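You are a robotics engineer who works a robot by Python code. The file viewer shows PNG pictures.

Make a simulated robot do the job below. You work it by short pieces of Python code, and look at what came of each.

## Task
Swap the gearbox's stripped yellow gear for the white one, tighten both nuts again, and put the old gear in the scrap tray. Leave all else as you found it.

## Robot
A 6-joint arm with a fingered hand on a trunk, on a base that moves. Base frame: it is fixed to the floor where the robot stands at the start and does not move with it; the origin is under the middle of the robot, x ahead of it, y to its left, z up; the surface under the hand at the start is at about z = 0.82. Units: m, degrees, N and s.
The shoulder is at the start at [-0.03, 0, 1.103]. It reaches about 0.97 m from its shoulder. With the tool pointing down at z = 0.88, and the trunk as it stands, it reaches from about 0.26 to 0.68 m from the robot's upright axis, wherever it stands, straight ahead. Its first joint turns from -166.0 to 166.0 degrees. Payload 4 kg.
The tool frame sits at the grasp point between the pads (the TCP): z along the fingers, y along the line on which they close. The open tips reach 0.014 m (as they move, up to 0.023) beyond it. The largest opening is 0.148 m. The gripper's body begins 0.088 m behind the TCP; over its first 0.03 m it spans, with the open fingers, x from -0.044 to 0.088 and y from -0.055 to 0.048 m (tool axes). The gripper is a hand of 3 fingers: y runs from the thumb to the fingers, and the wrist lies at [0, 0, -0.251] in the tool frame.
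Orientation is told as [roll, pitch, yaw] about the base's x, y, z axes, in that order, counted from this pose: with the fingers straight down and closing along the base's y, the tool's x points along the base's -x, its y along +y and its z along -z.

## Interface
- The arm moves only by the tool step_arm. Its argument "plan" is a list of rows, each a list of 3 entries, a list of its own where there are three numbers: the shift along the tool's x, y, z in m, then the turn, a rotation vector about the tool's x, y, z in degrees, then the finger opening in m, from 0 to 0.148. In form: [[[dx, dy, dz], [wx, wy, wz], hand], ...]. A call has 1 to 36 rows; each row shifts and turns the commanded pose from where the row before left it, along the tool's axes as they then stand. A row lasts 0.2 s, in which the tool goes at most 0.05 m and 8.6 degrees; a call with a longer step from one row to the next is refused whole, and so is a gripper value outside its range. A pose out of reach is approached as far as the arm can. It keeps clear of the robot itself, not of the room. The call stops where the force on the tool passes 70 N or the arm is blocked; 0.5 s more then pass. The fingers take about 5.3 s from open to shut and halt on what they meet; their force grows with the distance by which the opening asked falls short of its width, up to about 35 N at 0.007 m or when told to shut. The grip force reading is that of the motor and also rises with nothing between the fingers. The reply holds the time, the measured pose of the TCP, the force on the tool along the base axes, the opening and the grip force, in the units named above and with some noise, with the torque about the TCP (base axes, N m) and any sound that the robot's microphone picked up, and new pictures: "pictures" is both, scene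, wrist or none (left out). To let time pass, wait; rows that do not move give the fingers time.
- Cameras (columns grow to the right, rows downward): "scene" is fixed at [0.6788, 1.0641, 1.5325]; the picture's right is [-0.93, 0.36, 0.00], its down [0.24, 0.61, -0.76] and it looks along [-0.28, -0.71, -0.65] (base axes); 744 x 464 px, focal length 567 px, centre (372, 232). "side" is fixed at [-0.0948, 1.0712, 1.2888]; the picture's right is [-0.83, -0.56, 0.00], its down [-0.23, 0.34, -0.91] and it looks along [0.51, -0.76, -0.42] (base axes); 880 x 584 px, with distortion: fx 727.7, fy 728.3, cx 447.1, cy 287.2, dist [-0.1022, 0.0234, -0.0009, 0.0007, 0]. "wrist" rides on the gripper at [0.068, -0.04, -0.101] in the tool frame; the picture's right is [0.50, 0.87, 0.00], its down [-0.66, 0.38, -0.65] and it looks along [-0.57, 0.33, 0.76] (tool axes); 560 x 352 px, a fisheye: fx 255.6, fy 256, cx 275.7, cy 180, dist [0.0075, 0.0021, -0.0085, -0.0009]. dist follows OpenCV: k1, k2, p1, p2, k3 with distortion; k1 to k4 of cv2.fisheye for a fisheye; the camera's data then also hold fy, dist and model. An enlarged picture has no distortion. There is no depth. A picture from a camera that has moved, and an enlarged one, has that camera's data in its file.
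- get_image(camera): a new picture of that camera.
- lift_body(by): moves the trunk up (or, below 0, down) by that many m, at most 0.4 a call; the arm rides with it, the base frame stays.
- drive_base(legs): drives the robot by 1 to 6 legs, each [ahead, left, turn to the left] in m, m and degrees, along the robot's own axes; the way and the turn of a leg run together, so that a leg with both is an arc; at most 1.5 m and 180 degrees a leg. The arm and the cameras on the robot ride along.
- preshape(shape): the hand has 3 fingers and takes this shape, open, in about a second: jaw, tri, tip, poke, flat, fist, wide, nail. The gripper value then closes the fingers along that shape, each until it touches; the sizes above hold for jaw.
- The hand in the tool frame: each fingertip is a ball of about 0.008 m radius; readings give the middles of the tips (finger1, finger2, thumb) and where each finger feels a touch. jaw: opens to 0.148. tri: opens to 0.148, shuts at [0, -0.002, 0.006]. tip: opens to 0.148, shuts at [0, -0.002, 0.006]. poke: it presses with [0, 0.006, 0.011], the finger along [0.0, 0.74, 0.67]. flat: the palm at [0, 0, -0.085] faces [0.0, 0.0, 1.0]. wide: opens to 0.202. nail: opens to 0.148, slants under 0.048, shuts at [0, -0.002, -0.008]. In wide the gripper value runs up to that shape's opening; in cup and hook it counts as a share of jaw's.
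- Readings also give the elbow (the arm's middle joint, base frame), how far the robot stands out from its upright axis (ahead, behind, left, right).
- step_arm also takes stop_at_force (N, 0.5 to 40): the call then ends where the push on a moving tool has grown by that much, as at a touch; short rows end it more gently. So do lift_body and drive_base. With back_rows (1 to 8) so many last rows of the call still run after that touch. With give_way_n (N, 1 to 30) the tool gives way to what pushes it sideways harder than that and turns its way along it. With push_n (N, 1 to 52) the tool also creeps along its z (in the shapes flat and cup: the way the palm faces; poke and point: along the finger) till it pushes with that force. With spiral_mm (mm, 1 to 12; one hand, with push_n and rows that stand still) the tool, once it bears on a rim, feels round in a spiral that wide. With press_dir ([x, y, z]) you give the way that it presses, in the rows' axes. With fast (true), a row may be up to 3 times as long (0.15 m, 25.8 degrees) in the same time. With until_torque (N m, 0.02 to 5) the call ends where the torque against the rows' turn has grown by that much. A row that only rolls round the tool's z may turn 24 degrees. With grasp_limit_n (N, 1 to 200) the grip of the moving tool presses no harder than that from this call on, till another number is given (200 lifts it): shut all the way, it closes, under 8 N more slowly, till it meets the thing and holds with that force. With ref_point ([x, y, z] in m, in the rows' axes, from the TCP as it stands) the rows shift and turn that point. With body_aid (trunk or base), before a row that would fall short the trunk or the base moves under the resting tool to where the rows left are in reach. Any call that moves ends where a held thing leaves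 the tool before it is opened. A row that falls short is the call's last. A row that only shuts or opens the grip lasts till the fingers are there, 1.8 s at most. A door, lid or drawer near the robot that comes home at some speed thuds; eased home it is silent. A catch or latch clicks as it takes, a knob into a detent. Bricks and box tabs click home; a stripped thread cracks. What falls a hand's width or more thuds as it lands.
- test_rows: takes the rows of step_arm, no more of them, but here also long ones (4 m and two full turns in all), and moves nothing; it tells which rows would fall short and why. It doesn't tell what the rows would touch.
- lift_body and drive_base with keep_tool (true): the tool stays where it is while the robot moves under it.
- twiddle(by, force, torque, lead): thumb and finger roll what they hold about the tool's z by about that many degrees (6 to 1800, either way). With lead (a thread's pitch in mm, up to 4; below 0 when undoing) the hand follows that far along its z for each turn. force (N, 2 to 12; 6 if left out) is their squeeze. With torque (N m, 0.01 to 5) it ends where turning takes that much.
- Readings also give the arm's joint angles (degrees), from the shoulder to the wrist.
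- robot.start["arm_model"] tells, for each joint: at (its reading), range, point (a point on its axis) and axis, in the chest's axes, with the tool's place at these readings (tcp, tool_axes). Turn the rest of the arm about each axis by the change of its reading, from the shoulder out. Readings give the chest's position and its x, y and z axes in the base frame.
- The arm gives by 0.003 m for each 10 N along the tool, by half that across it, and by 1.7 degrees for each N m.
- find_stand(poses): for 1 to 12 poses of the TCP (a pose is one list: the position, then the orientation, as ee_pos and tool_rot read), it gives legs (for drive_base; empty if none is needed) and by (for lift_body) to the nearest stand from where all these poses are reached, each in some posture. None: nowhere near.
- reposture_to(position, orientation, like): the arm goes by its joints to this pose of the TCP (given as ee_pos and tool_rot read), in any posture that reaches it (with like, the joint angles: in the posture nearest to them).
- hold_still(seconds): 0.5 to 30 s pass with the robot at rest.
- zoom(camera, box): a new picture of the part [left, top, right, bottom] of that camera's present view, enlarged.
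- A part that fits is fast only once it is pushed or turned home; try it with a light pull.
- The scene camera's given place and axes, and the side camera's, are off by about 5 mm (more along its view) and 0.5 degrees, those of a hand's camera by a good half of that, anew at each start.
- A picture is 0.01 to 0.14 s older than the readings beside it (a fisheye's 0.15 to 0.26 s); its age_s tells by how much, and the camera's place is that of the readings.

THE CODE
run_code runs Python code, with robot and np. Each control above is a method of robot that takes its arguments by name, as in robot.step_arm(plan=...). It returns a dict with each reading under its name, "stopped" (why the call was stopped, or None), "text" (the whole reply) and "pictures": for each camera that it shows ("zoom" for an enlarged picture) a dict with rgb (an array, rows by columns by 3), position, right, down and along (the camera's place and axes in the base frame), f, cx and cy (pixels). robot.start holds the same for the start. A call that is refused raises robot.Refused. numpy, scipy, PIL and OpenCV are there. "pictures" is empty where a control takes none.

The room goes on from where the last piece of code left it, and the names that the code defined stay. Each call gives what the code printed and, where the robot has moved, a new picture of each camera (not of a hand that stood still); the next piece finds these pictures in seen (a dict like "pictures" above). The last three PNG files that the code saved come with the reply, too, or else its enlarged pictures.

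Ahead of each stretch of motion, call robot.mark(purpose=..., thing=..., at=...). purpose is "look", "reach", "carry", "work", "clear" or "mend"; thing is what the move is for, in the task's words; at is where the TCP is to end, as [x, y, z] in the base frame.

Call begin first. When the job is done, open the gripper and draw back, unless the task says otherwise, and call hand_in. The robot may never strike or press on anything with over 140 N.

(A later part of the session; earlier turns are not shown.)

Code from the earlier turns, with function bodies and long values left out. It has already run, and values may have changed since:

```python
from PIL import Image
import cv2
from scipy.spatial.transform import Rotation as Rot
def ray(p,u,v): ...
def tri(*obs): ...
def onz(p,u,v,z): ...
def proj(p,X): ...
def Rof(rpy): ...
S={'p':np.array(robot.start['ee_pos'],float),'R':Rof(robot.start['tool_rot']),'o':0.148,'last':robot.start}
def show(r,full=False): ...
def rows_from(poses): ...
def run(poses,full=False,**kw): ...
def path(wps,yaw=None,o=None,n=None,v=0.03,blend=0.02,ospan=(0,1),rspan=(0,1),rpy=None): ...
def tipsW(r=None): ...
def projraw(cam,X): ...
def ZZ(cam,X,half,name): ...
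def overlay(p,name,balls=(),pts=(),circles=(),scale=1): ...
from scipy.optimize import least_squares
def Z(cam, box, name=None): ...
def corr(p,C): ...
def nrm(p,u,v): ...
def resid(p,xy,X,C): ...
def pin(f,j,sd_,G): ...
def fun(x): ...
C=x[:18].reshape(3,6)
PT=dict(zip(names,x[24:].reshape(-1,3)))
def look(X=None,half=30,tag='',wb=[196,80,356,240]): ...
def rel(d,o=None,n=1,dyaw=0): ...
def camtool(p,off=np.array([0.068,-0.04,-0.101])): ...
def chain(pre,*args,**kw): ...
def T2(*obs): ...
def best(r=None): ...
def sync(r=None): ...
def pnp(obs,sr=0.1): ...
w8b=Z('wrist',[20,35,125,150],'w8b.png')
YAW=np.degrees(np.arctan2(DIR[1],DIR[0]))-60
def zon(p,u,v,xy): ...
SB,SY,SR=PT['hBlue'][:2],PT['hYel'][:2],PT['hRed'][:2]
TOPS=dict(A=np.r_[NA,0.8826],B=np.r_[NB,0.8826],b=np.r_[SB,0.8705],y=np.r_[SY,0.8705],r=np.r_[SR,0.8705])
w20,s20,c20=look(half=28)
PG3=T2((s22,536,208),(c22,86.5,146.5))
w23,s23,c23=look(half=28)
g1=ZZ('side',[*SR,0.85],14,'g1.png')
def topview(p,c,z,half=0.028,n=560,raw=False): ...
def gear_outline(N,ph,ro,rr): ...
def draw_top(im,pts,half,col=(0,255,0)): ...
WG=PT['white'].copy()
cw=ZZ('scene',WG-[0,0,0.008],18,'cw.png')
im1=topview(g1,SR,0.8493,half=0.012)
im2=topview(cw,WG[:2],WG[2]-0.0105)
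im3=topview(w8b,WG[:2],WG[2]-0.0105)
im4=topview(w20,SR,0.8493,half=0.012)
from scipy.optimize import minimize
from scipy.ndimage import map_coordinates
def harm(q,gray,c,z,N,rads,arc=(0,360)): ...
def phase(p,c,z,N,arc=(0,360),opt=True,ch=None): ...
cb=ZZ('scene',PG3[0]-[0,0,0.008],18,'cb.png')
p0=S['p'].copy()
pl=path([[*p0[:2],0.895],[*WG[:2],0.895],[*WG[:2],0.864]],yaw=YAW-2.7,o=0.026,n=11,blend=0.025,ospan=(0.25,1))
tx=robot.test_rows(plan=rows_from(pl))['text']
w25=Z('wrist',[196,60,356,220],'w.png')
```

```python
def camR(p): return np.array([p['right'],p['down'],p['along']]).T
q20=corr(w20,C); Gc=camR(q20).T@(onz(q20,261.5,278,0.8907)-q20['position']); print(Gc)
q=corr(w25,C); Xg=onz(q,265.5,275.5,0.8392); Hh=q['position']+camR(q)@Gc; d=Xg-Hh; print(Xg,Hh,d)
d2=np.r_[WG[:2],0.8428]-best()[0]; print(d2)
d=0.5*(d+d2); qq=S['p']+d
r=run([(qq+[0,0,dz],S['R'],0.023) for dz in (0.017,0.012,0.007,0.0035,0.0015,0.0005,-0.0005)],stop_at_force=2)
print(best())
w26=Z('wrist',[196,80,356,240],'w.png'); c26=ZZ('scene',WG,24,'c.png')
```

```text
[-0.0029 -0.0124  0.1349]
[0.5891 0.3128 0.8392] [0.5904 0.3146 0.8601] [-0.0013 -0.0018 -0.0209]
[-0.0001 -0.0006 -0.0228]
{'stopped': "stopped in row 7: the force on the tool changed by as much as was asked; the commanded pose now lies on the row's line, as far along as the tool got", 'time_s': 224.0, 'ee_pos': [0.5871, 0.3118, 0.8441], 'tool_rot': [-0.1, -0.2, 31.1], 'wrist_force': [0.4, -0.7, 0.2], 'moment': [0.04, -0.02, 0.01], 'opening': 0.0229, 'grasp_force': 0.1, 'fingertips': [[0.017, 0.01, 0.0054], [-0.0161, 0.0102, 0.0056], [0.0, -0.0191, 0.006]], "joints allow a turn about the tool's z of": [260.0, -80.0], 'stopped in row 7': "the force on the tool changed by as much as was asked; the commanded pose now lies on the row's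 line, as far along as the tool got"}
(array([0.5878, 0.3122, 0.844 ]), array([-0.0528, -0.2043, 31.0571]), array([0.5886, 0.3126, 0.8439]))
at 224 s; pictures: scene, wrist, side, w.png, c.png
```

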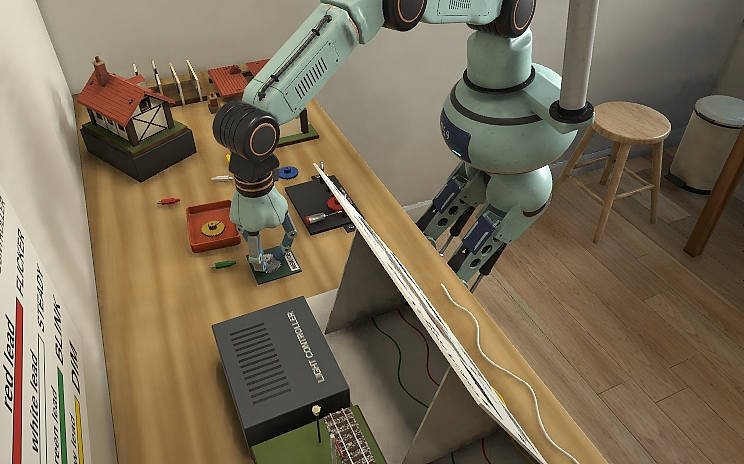

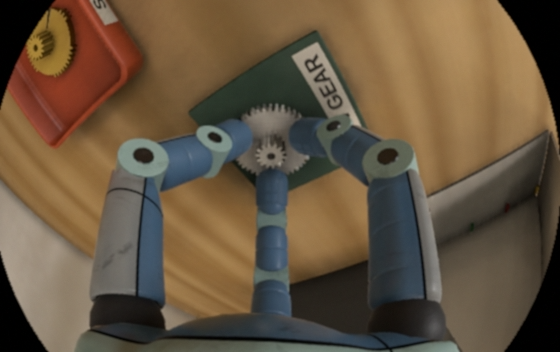

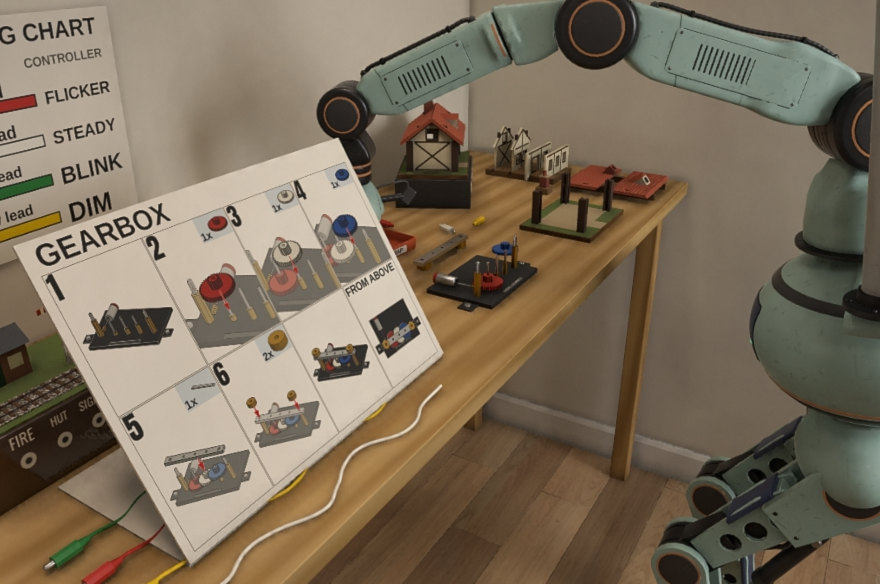

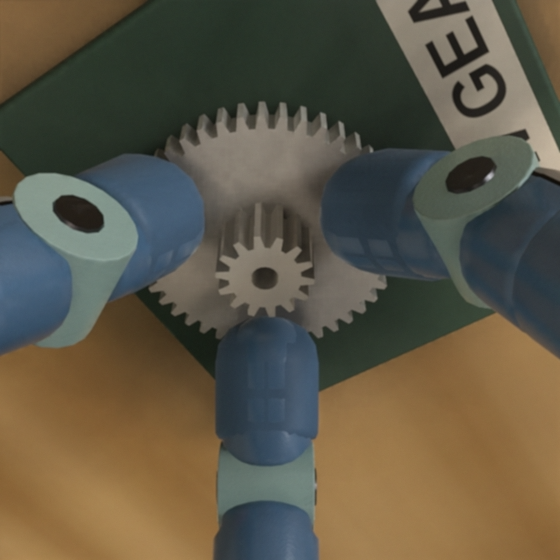

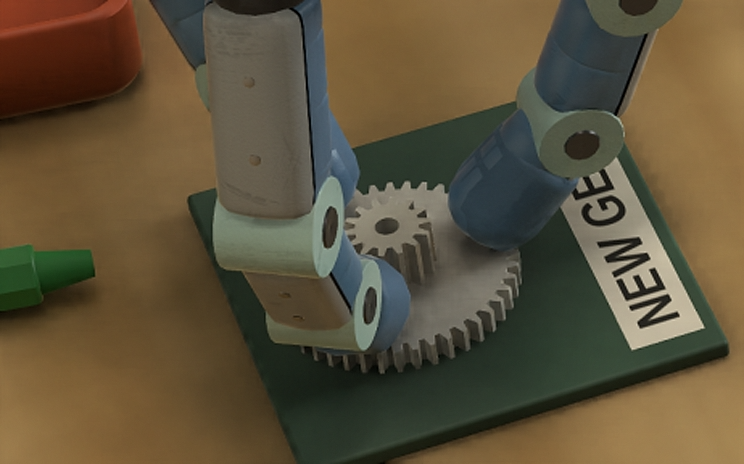

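```python
r=run(rel([0,0,0],o=0.0),grasp_limit_n=7)
w27=Z('wrist',[196,80,356,240])
if r.get('touch') and all(t is not None for t in r['touch']):
    robot.mark(purpose='carry',thing='white gear',at=[*SY,0.861])
    sync(); p0=S['p'].copy()
    r=run(path([[*p0[:2],0.925],[*SY,0.93],[*SY,0.896]],yaw=YAW,n=14,blend=0.035))
w28,s28,c28=look(half=28); print(best(),SY)
```

```text
{'stopped': None, 'time_s': 225.3, 'ee_pos': [0.5871, 0.3117, 0.844], 'tool_rot': [-0.1, -0.2, 31.1], 'wrist_force': [0.7, 0.1, 0.0], 'mean force': [-0.04, 0.25, 0.93], 'moment': [0.02, -0.01, 0.02], 'opening': 0.008, 'grasp_force': 6.7, 'fingertips': [[0.0101, 0.006, 0.006], [-0.01, 0.0062, 0.0061], [0.0003, -0.0118, 0.0063]], 'touch': [[0.0056, 0.003, 0.0053], [-0.0052, 0.0034, 0.0064], [0.0, -0.0076, 0.0059]], "joints allow a turn about the tool's z of": [260.0, -80.0]}
{'stopped': None, 'time_s': 228.5, 'ee_pos': [0.4173, 0.1764, 0.897], 'tool_rot': [0.1, -0.2, 33.5], 'wrist_force': [0.8, 0.5, -0.6], 'moment': [-0.01, 0.02, 0.01], 'opening': 0.0086, 'grasp_force': 7.0, 'fingertips': [[0.0097, 0.0058, 0.0054], [-0.01, 0.0062, 0.0061], [0.0003, -0.0118, 0.0063]], 'touch': [[0.0064, 0.0033, 0.0055], [-0.0049, 0.0033, 0.0066], [-0.0002, -0.0073, 0.0061]], "joints allow a turn about the tool's z of": [270.0, -70.0]}
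(array([0.4174, 0.1756, 0.8966]), array([ 0.1037, -0.1614, 33.4844]), array([0.4175, 0.1747, 0.8962])) [0.4187 0.1761]
at 228 s; pictures: scene, wrist, side, w.png, s.png, c.png
```

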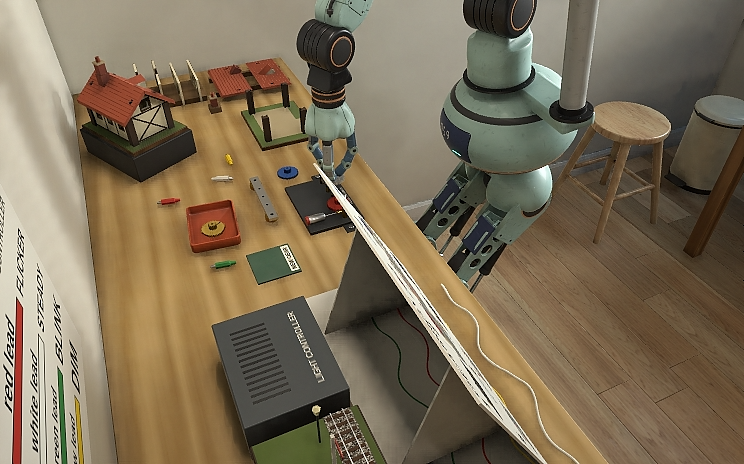

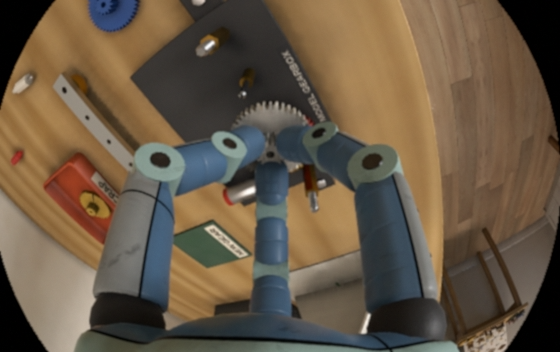

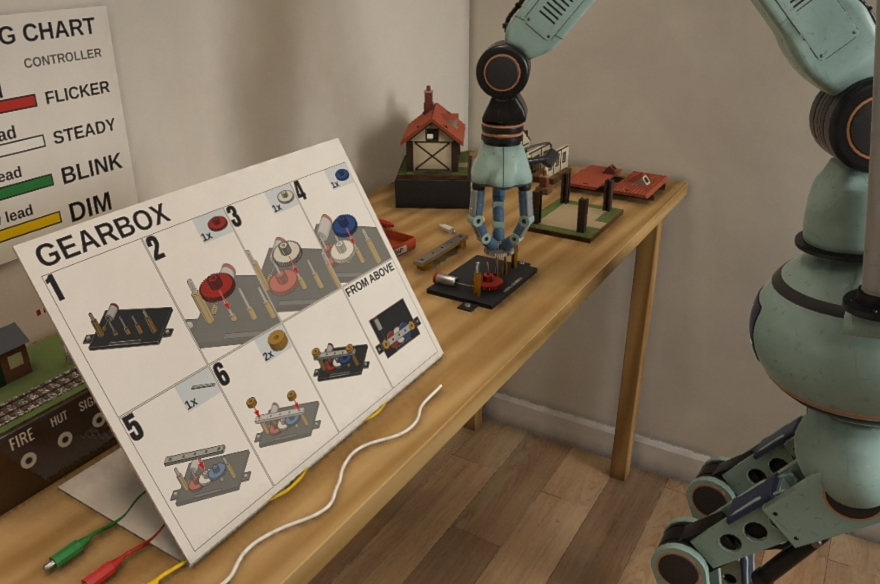

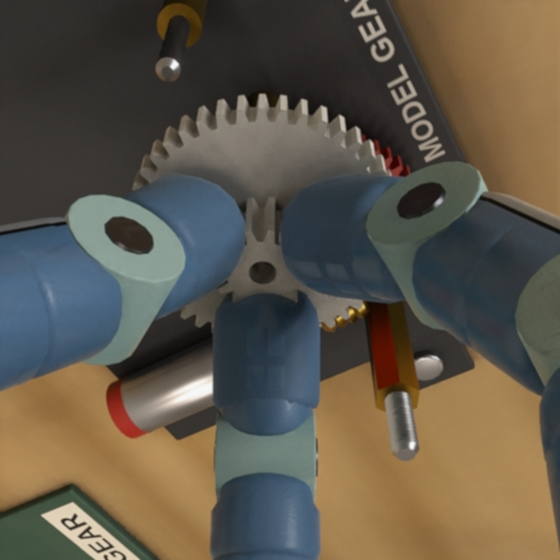

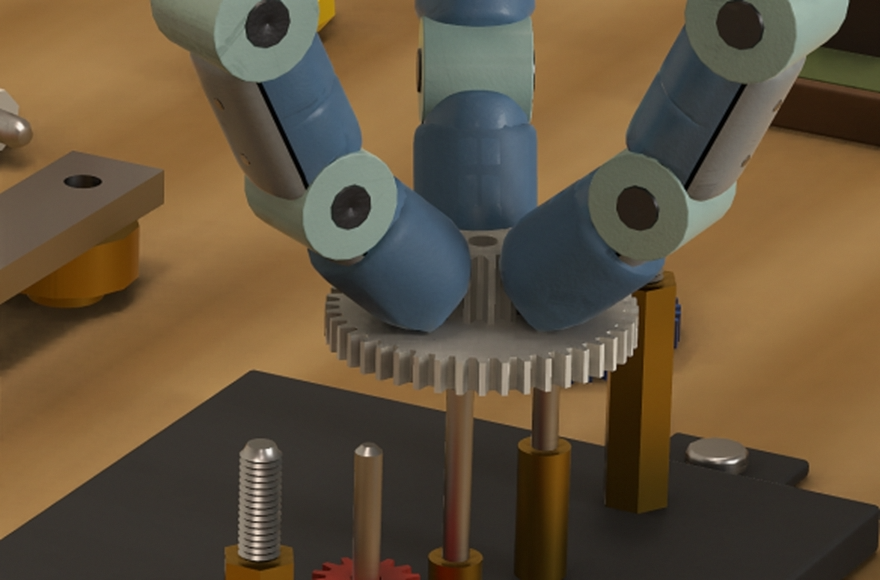

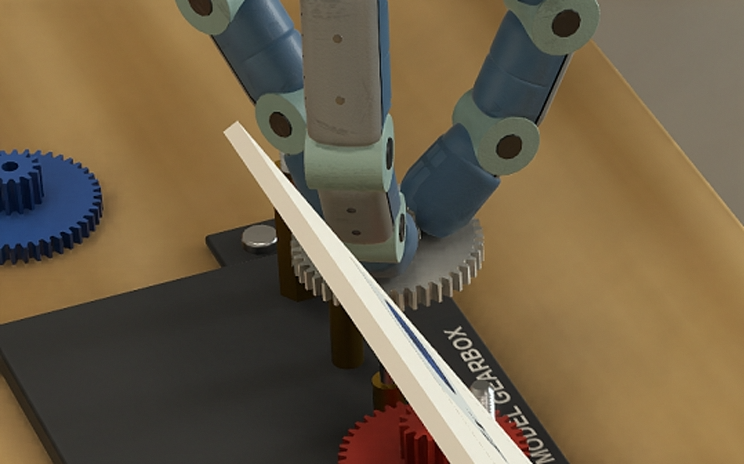

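```python
def refine(obs,sr=0.1):
    p0=obs[0][0]; ob=[(corr(p,C),nrm(p,u,v),np.array(X)) for p,u,v,X in obs]
    def f(x):
        out=[]; dR=Rot.from_rotvec(x[3:]).as_matrix()
        for q,xy,X in ob:
            d=dR.T@(X-q['position']-x[:3]); out+=list((np.array([d@q['right'],d@q['down']])-xy*(d@q['along']))/0.00025)
        return np.r_[out,x[:3]/0.0015,np.degrees(x[3:])/sr]
    s=least_squares(f,np.zeros(6),x_scale=1e-3)
    print(' pnp shift',s.x[:3]*1000,'res',np.round(s.fun[:-6]*0.25,2))
    def ap(p):
        q=corr(p,C); dR=Rot.from_rotvec(s.x[3:]).as_matrix(); q['position']=q['position']+s.x[:3]
        for k in ('right','down','along'): q[k]=dR@q[k]
        return q
    return ap
ap=refine([(w28,167,70,TOPS['b']),(w28,405,452,TOPS['B']),(w28,179,439,PT['c2'])])
Xh,res=tri((ap(w28),262,272.5),(corr(s28,C),483,241)); print(Xh,res,(SY-Xh[:2])*1000)
print('side lat',zon(s28,483,241,SY),zon(s28,481.5,307,SY),'shaft',zon(s28,459.5,400,SY),'scene lat',zon(c28,388,240,SY),'shaft',zon(c28,388,378,SY))
def wheel_overlay(q,name,c,ztop,ph=None,scale=1.5,tilt=np.eye(3)):
    im=cv2.resize(q['rgb'],None,fx=scale,fy=scale,interpolation=cv2.INTER_CUBIC).copy()
    for z,o in ((-0.0105,gear_outline(44,ph,0.023,0.0208)),(0,0.0022*np.c_[np.cos(np.linspace(0,6.28,30)),np.sin(np.linspace(0,6.28,30))])):
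        P=np.c_[o,np.full(len(o),z)]@tilt.T+np.r_[c,ztop]
        uv=np.array([proj(q,X)[0] for X in P]); cv2.polylines(im,[(((uv+.5)*scale-.5)*16).astype(np.int32)],True,(0,255,0),1,cv2.LINE_AA,4)
    Image.fromarray(im).save(name)
def phase_q(q,c,z,N,arc,ch=None):
    gray=q['rgb'].astype(float).mean(2) if ch is None else q['rgb'][...,ch].astype(float)
    h=harm(q,gray,c,z,N,np.array([-0.0005,0,0.0005])+N*0.0005,arc); return round(np.degrees(np.angle(h))/N%(360/N),2),round(abs(h),1)
print(phase_q(ap(w28),Xh[:2],Xh[2]-0.0105,44,(202,284)),phase_q(corr(s28,C),Xh[:2],Xh[2]-0.0105,44,(80,162)),phase_q(corr(c28,C),Xh[:2],Xh[2]-0.0105,44,(85,150)))
for q,n in ((ap(w28),'w.png'),(corr(s28,C),'s.png'),(corr(c28,C),'c.png')): wheel_overlay(q,n,Xh[:2],Xh[2],7.4)
```

```text
pnp shift [-1.0436  1.8324  0.9103] res [-0.01  0.14  0.22  0.16 -0.16 -0.27]
[0.4169 0.1754 0.893 ] [0.6, 0.6] [1.8106 0.6849]
side lat (np.float64(0.8925), -2.47) (np.float64(0.8821), -2.56) shaft (np.float64(0.8672), 0.26) scene lat (np.float64(0.883), -1.56) shaft (np.float64(0.842), 0.15)
(np.float64(7.33), np.float64(12.3)) (np.float64(0.4), np.float64(7.4)) (np.float64(6.43), np.float64(13.4))
at 228 s; pictures: w.png, s.png, c.png
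```

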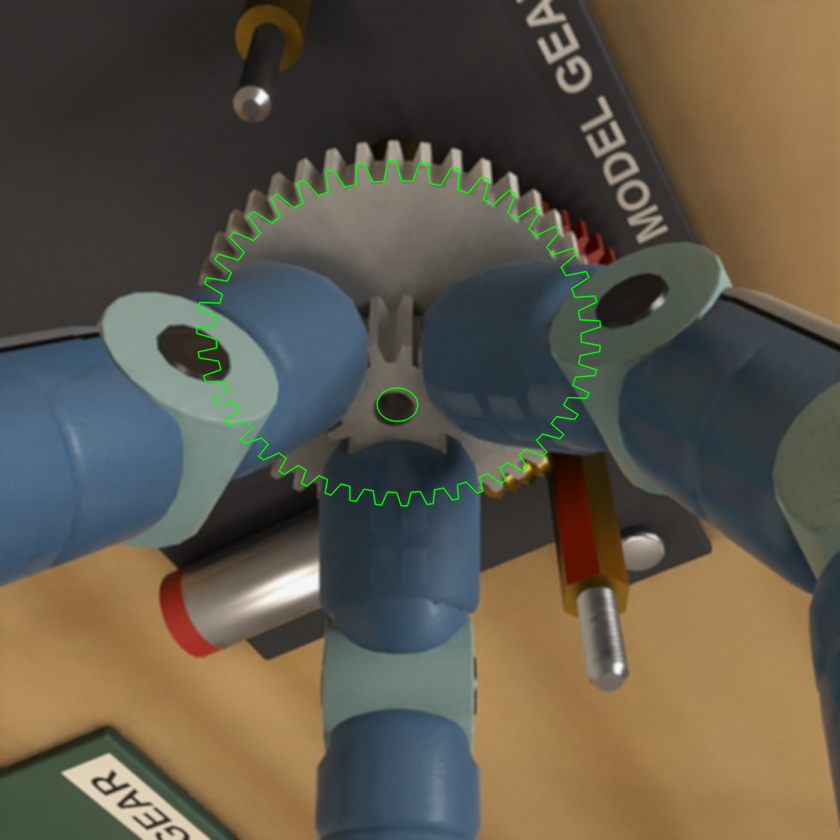

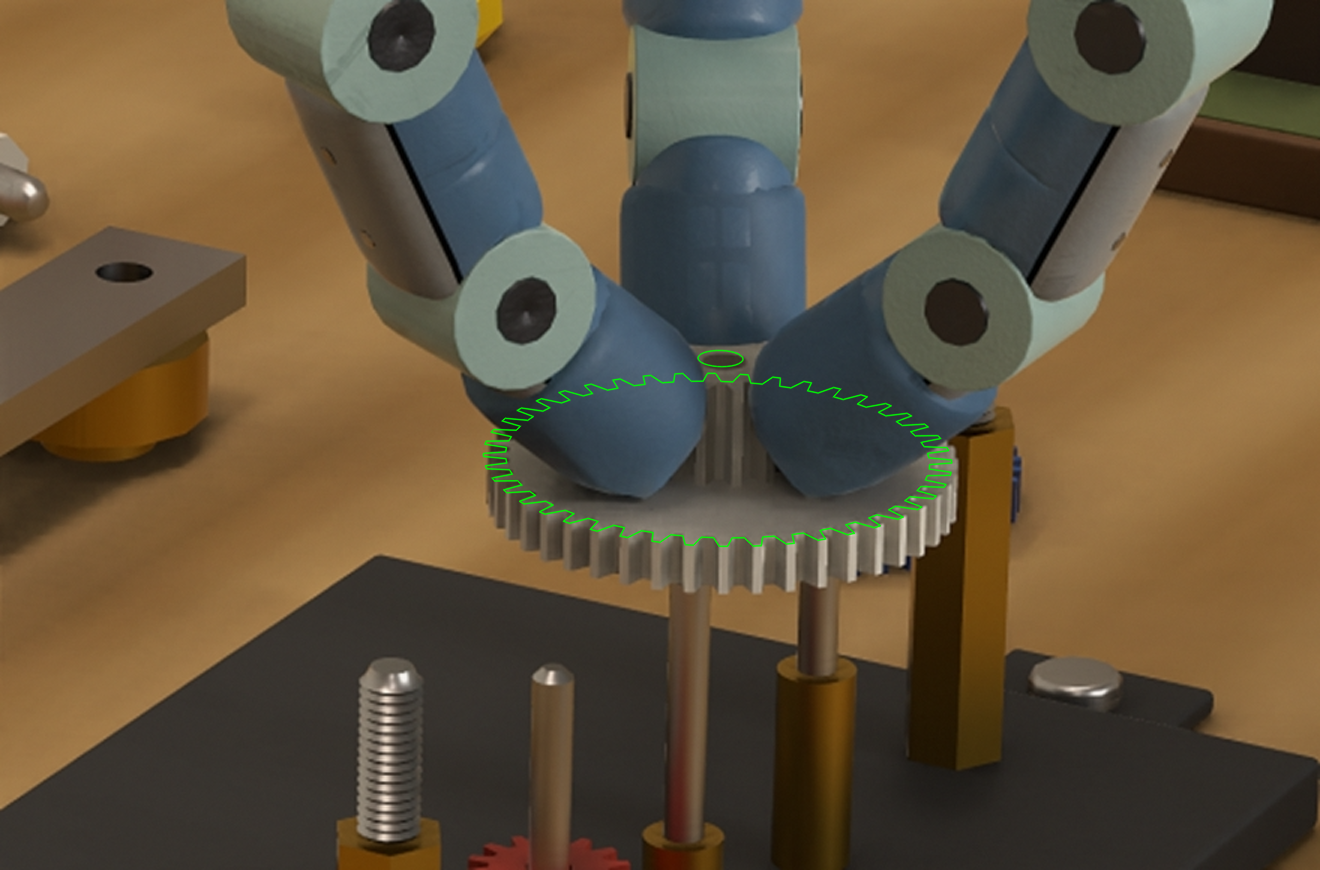

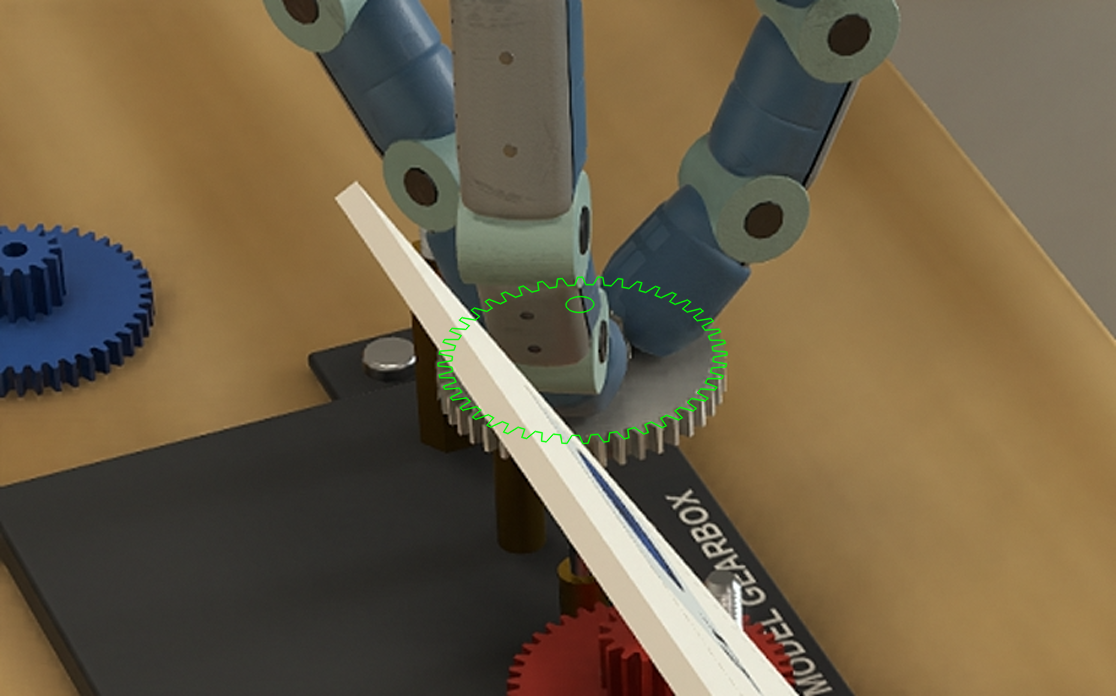

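```python
p0=S['p'].copy()
r=run([(p0+d,S['R'],0.0) for d in ([0.0014,0.0012,-0.002],[0.0021,0.0018,-0.0042])])
X=np.r_[SY,0.880]
w29,s29,c29=look(X,half=22); print(best(),SY)
ap=refine([(w29,160,70,TOPS['b'])]) if False else None
for q,n in ((corr(s29,C),'s.png'),(corr(c29,C),'c.png')): wheel_overlay(q,n,SY,0.8883,7.64)
```

```text
{'stopped': None, 'time_s': 229.3, 'ee_pos': [0.4191, 0.1781, 0.892], 'tool_rot': [0.2, -0.1, 33.5], 'wrist_force': [0.3, -0.2, -0.7], 'moment': [-0.01, 0.04, -0.02], 'opening': 0.0086, 'grasp_force': 6.8, 'fingertips': [[0.0097, 0.0058, 0.0054], [-0.01, 0.0062, 0.0061], [0.0003, -0.0118, 0.0063]], 'touch': [[0.0058, 0.0038, 0.0066], [-0.0051, 0.004, 0.0061], [0.0003, -0.0077, 0.0057]], "joints allow a turn about the tool's z of": [270.0, -70.0]}
(array([0.419 , 0.1779, 0.8924]), array([ 0.11  , -0.0664, 33.4508]), array([0.419 , 0.1777, 0.8928])) [0.4187 0.1761]
at 229 s; pictures: scene, wrist, side, w.png, s.png, c.png
```

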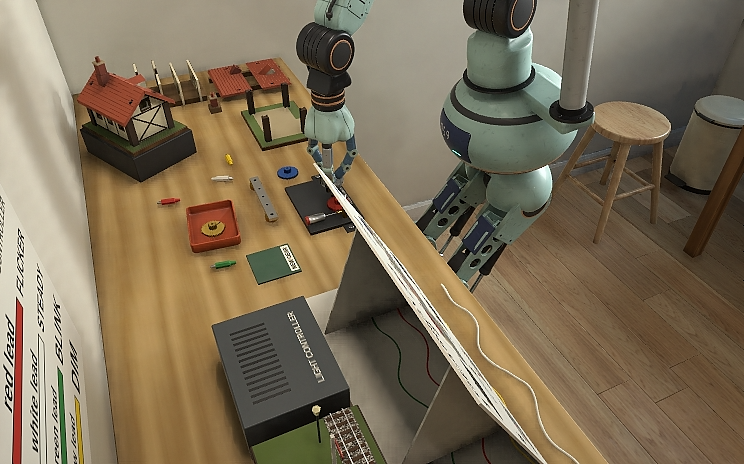

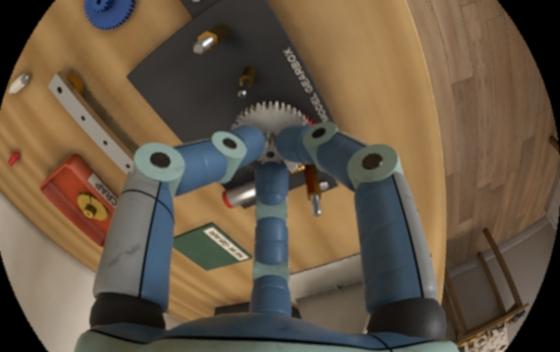

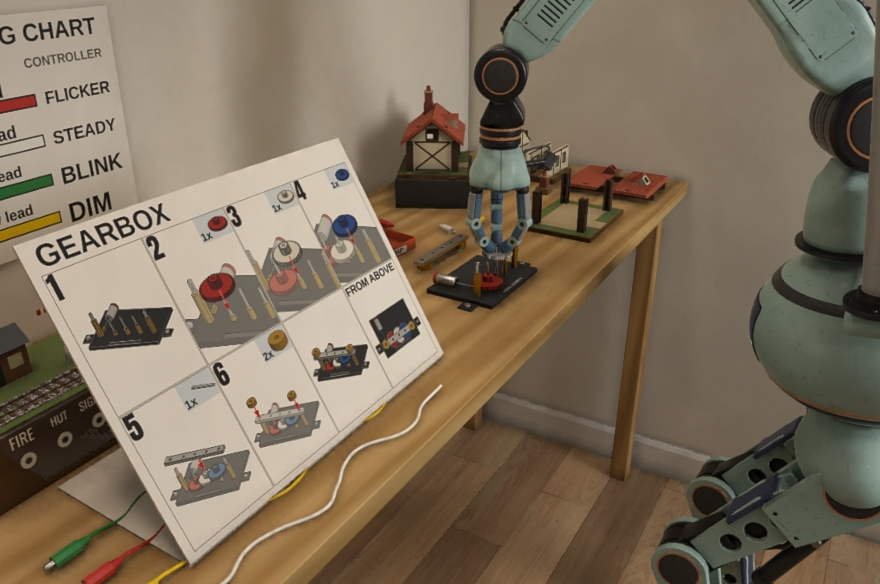

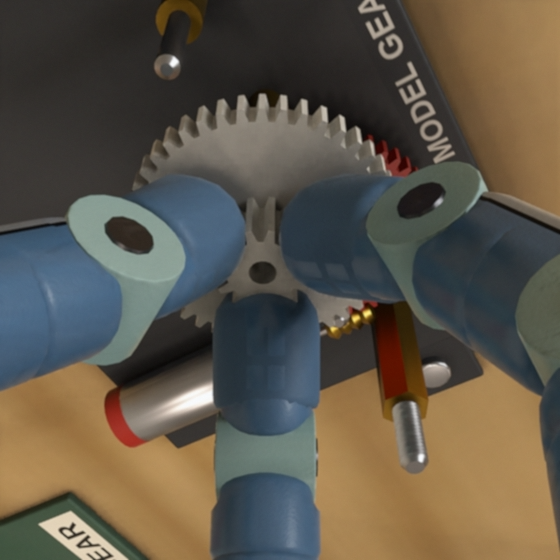

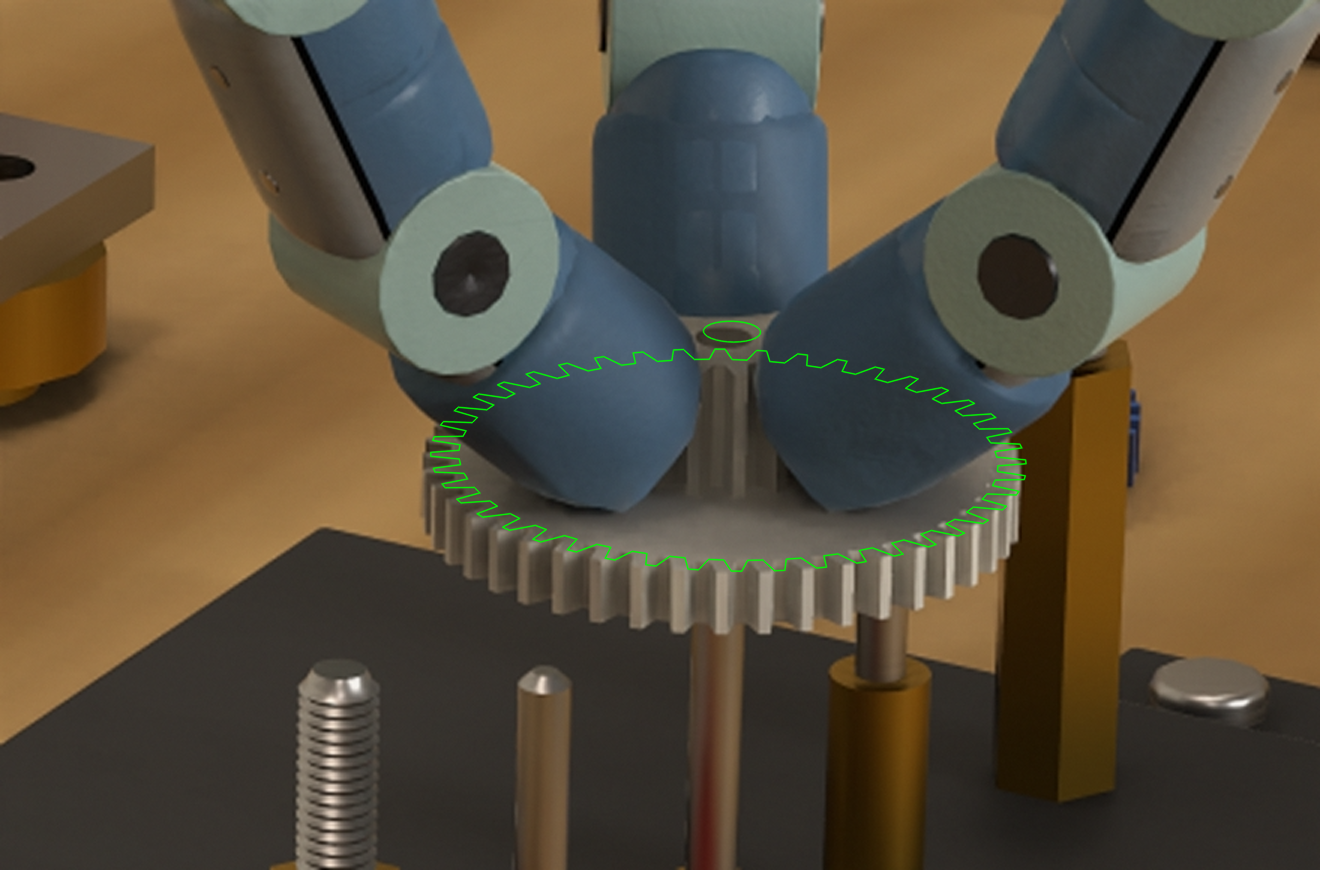

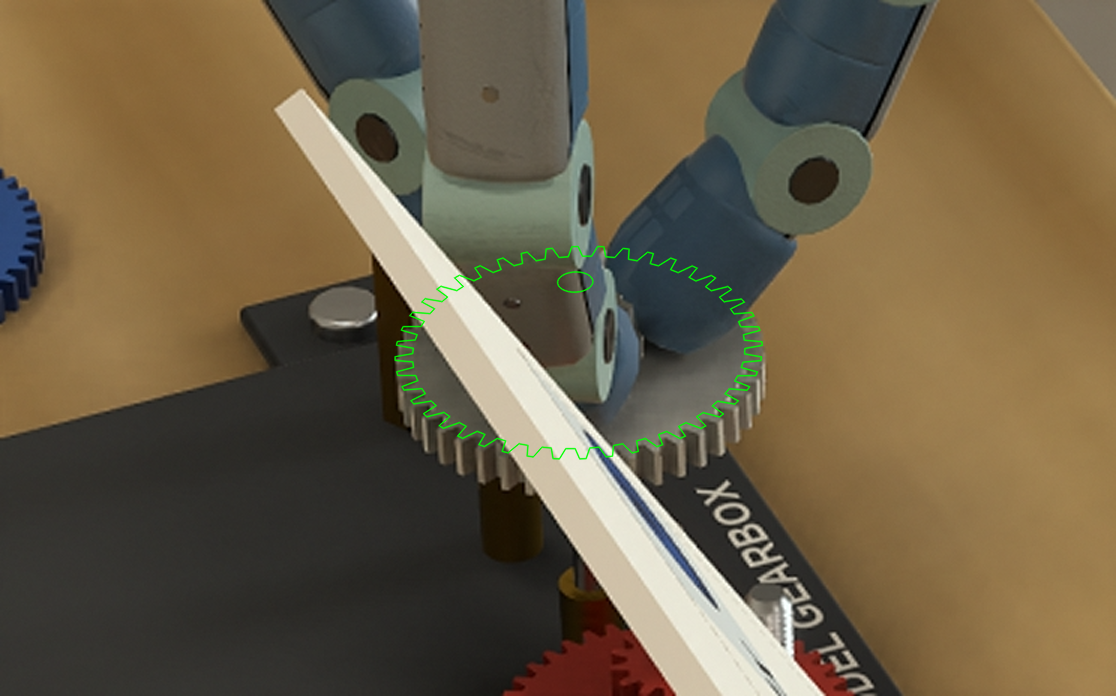

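```python
p0=S['p'].copy()+[-0.0001,-0.0004,0]
r=run([(p0+[0,0,-dz],S['R'],0.0) for dz in (0.0008,0.002,0.0035,0.0055,0.009,0.013,0.017,0.0205,0.0225,0.024,0.026,0.028,0.030,0.0312,0.032)],stop_at_force=2.5)
w30,s30,c30=look(half=24); print(best(),SY)
```

```text
{'stopped': "stopped in row 5: the force on the tool changed by as much as was asked; the commanded pose now lies on the row's line, as far along as the tool got", 'time_s': 230.7, 'ee_pos': [0.4186, 0.1783, 0.8892], 'tool_rot': [0.1, -0.1, 33.5], 'wrist_force': [0.1, -0.4, -1.2], 'moment': [-0.03, 0.01, 0.03], 'opening': 0.0087, 'grasp_force': 6.7, 'fingertips': [[0.0097, 0.0058, 0.0054], [-0.01, 0.0062, 0.0061], [0.0003, -0.0118, 0.0063]], 'touch': [[0.0061, 0.0024, 0.0062], [-0.0049, 0.0043, 0.0061], [-0.0004, -0.0071, 0.0058]], "joints allow a turn about the tool's z of": [270.0, -70.0], 'stopped in row 5': "the force on the tool changed by as much as was asked; the commanded pose now lies on the row's line, as far along as the tool got"}
(array([0.4192, 0.1778, 0.8895]), array([ 0.0778, -0.065 , 33.4681]), array([0.4198, 0.1774, 0.8898])) [0.4187 0.1761]
at 231 s; pictures: scene, wrist, side, w.png, s.png, c.png
```

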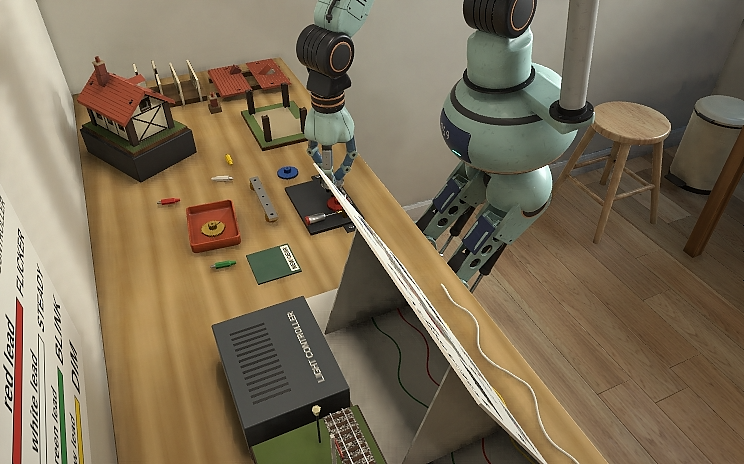

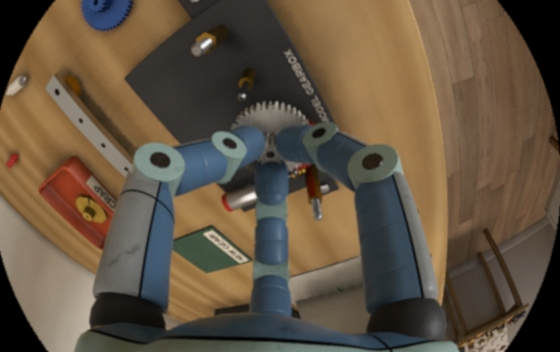

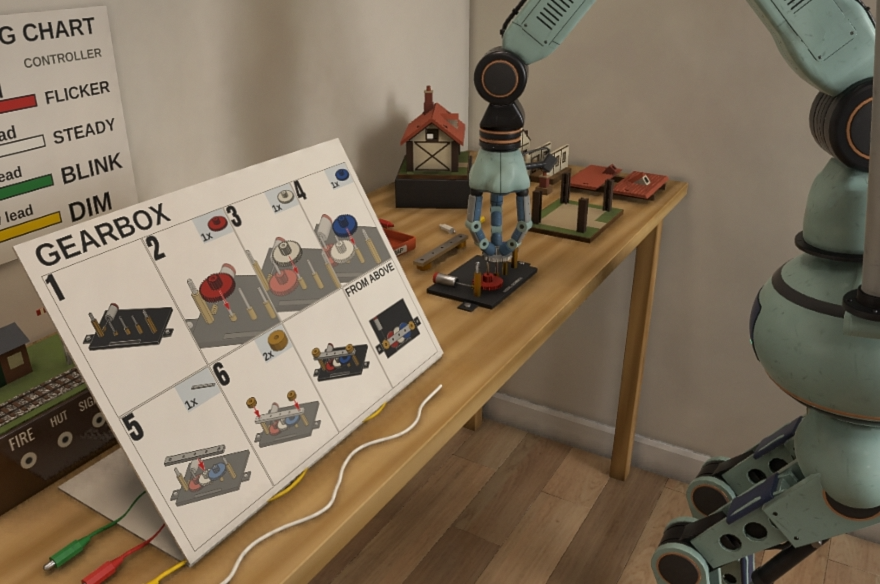

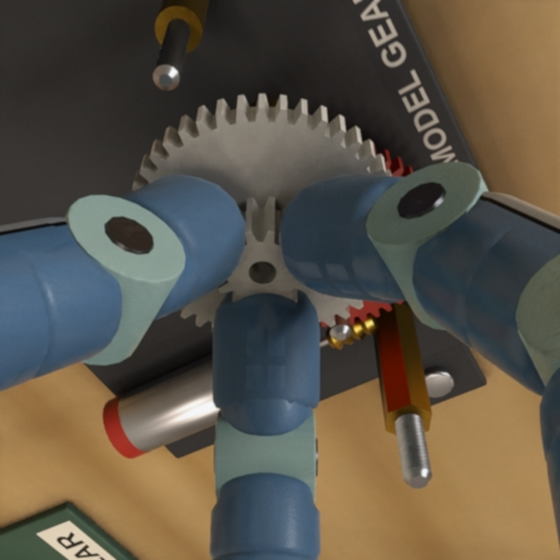

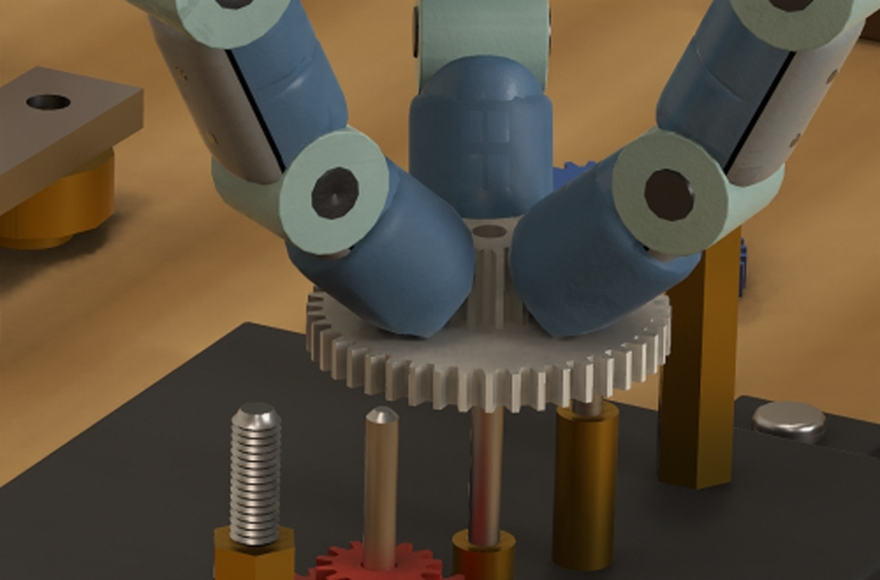

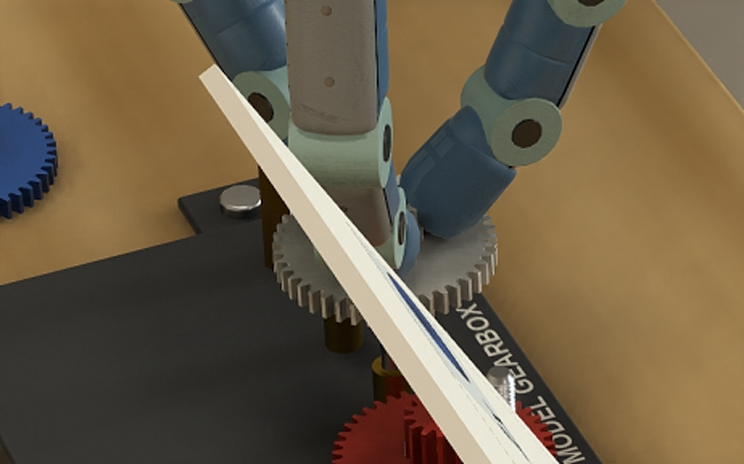

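```python
ap=refine([(w30,165,78,TOPS['b']),(w30,419,480,TOPS['B']),(w30,341,337,TOPS['r']),(w30,177,457,PT['c2'])])
Xh,res=tri((ap(w30),262,272.5),(corr(s30,C),489.5,231)); print(Xh,res,(SY-Xh[:2])*1000)
print('side lat',zon(s30,489.5,231,SY),zon(s30,489,307,SY),'shaft',zon(s30,486.5,420,SY),zon(s30,484,540,SY),'scene lat',zon(c30,385,245,SY),'shaft',zon(c30,391,366,SY))
print('yellow ref on shaft', zon(s23,482,152,SY),zon(s23,481,305,SY),zon(c23,388,245,SY))
ap23=refine([(w23,148,180,TOPS['b']),(w23,261.5,332,TOPS['y']),(w23,349,447,TOPS['r']),(w23,168,538,PT['c2'])])
for q,n in ((ap(w30),'w.png'),(corr(s30,C),'s.png'),(corr(c30,C),'c.png')): wheel_overlay(q,n,SY,Xh[2],7.64)
```

```text
pnp shift [-0.9577  1.1865 -2.9157] res [ 0.05  0.16 -0.15  0.2  -0.07 -0.45  0.22  0.05]
[0.4191 0.1767 0.8846] [0.1, 0.1] [-0.3951 -0.6146]
side lat (np.float64(0.8844), 0.59) (np.float64(0.874), 0.36) shaft (np.float64(0.8585), 0.24) (np.float64(0.8418), 0.09) scene lat (np.float64(0.8725), 0.05) shaft (np.float64(0.8414), 0.1)
yellow ref on shaft (np.float64(0.8703), 0.17) (np.float64(0.8456), -0.38) (np.float64(0.8447), 0.04)
 pnp shift [-0.1914  0.4535 -1.4751] res [-0.16  0.06  0.11 -0.05 -0.06  0.18  0.13 -0.21]
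at 231 s; pictures: w.png, s.png, c.png
```

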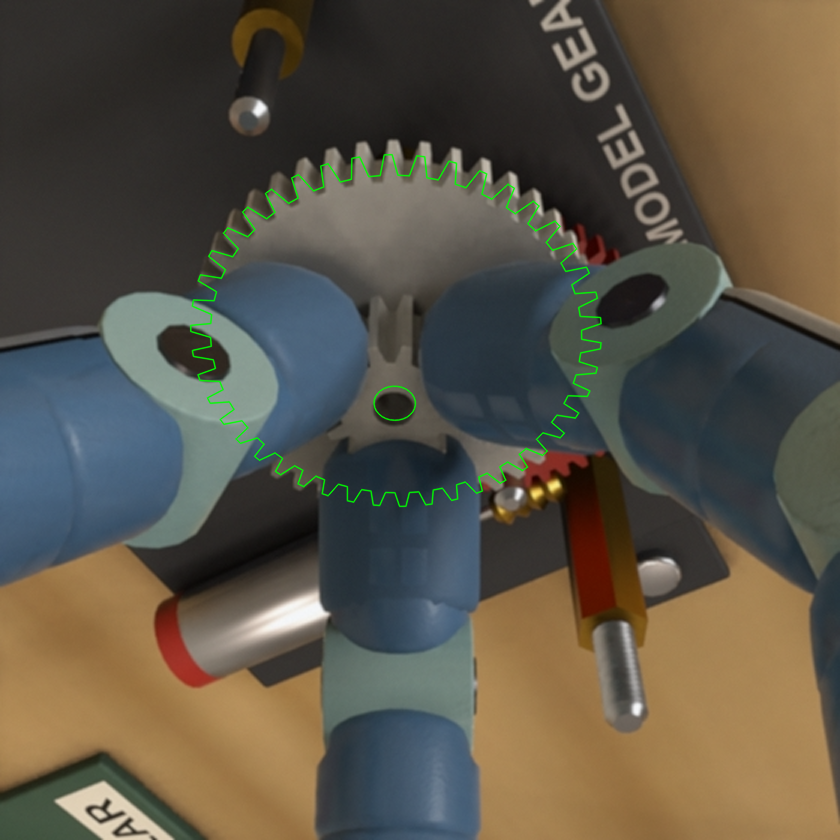

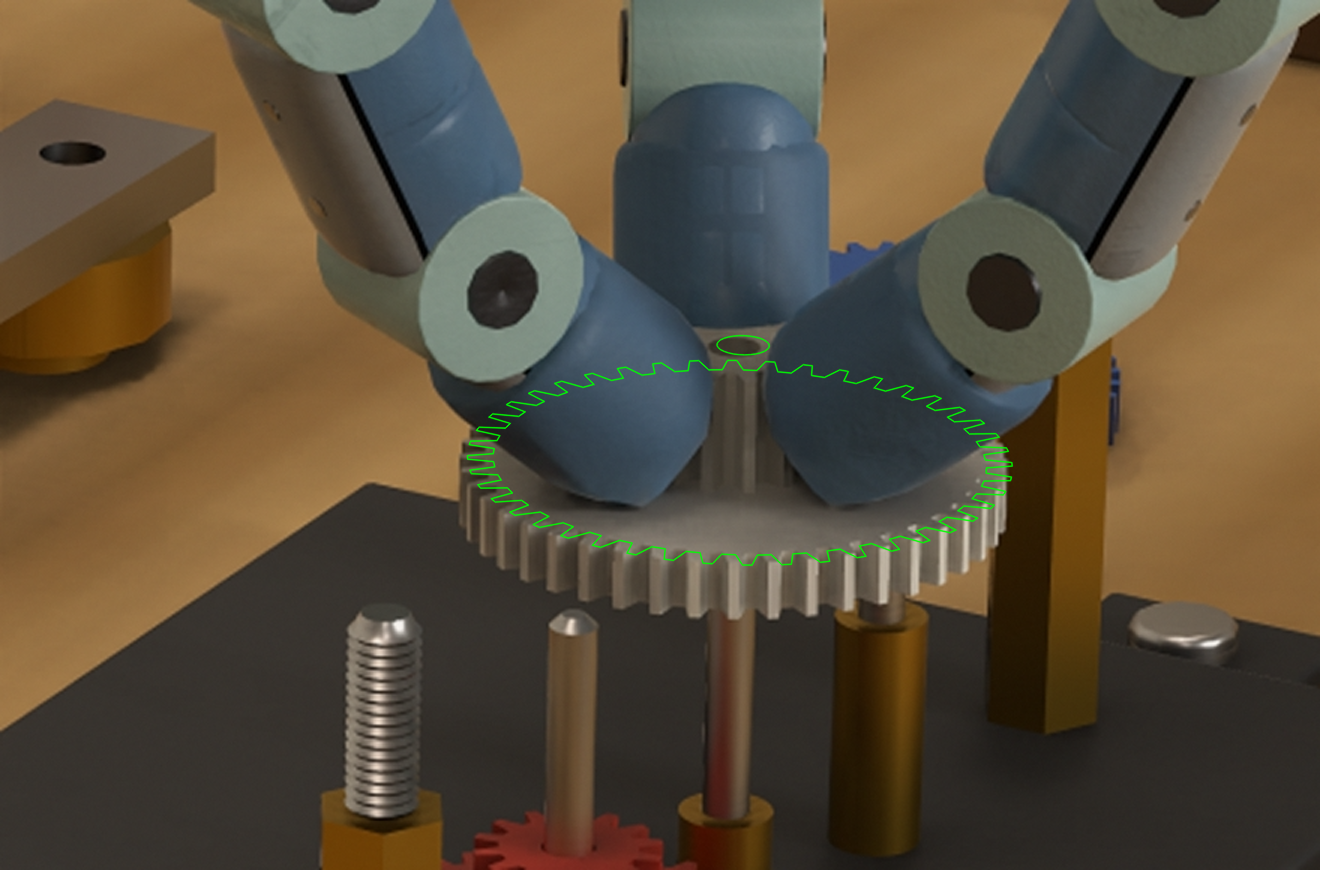

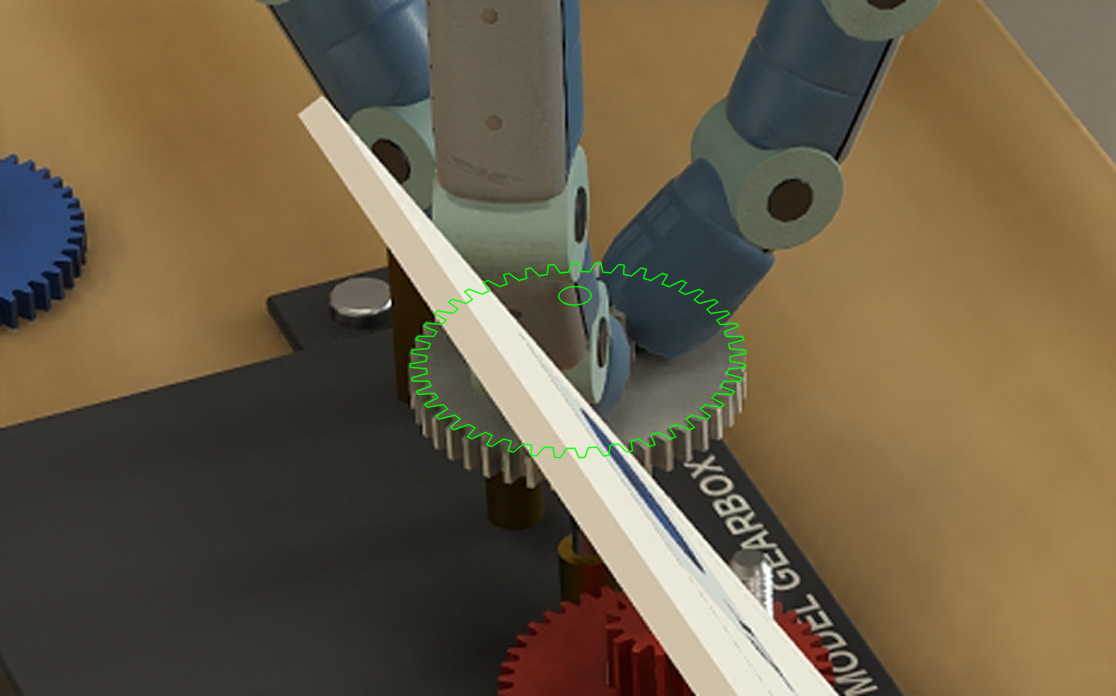

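```python
p0=S['p'].copy()+[-0.00015,-0.00035,0]
r=run([(p0+[0,0,-dz],S['R'],0.0) for dz in (0.0008,0.003,0.006,0.010,0.014,0.017,0.019,0.021,0.023,0.025,0.0265,0.0276,0.0282)],stop_at_force=4)
w31,s31,c31=look(half=24); print(best(),SY)
```

```text
{'stopped': None, 'time_s': 233.4, 'ee_pos': [0.4181, 0.1783, 0.862], 'tool_rot': [0.2, -0.1, 33.5], 'wrist_force': [-0.5, 1.0, 1.2], 'moment': [0.0, 0.01, -0.01], 'opening': 0.0085, 'grasp_force': 7.0, 'fingertips': [[0.0115, 0.0064, 0.0066], [-0.01, 0.0062, 0.0061], [0.0003, -0.0118, 0.0063]], 'touch': [[0.0074, 0.0028, 0.007], [-0.005, 0.0029, 0.0058], [-0.0004, -0.0074, 0.0059]], "joints allow a turn about the tool's z of": [270.0, -70.0]}
(array([0.4192, 0.1776, 0.8615]), array([ 0.1149, -0.1225, 33.4453]), array([0.4202, 0.1769, 0.861 ])) [0.4187 0.1761]
at 233 s; pictures: scene, wrist, side, w.png, s.png, c.png
```

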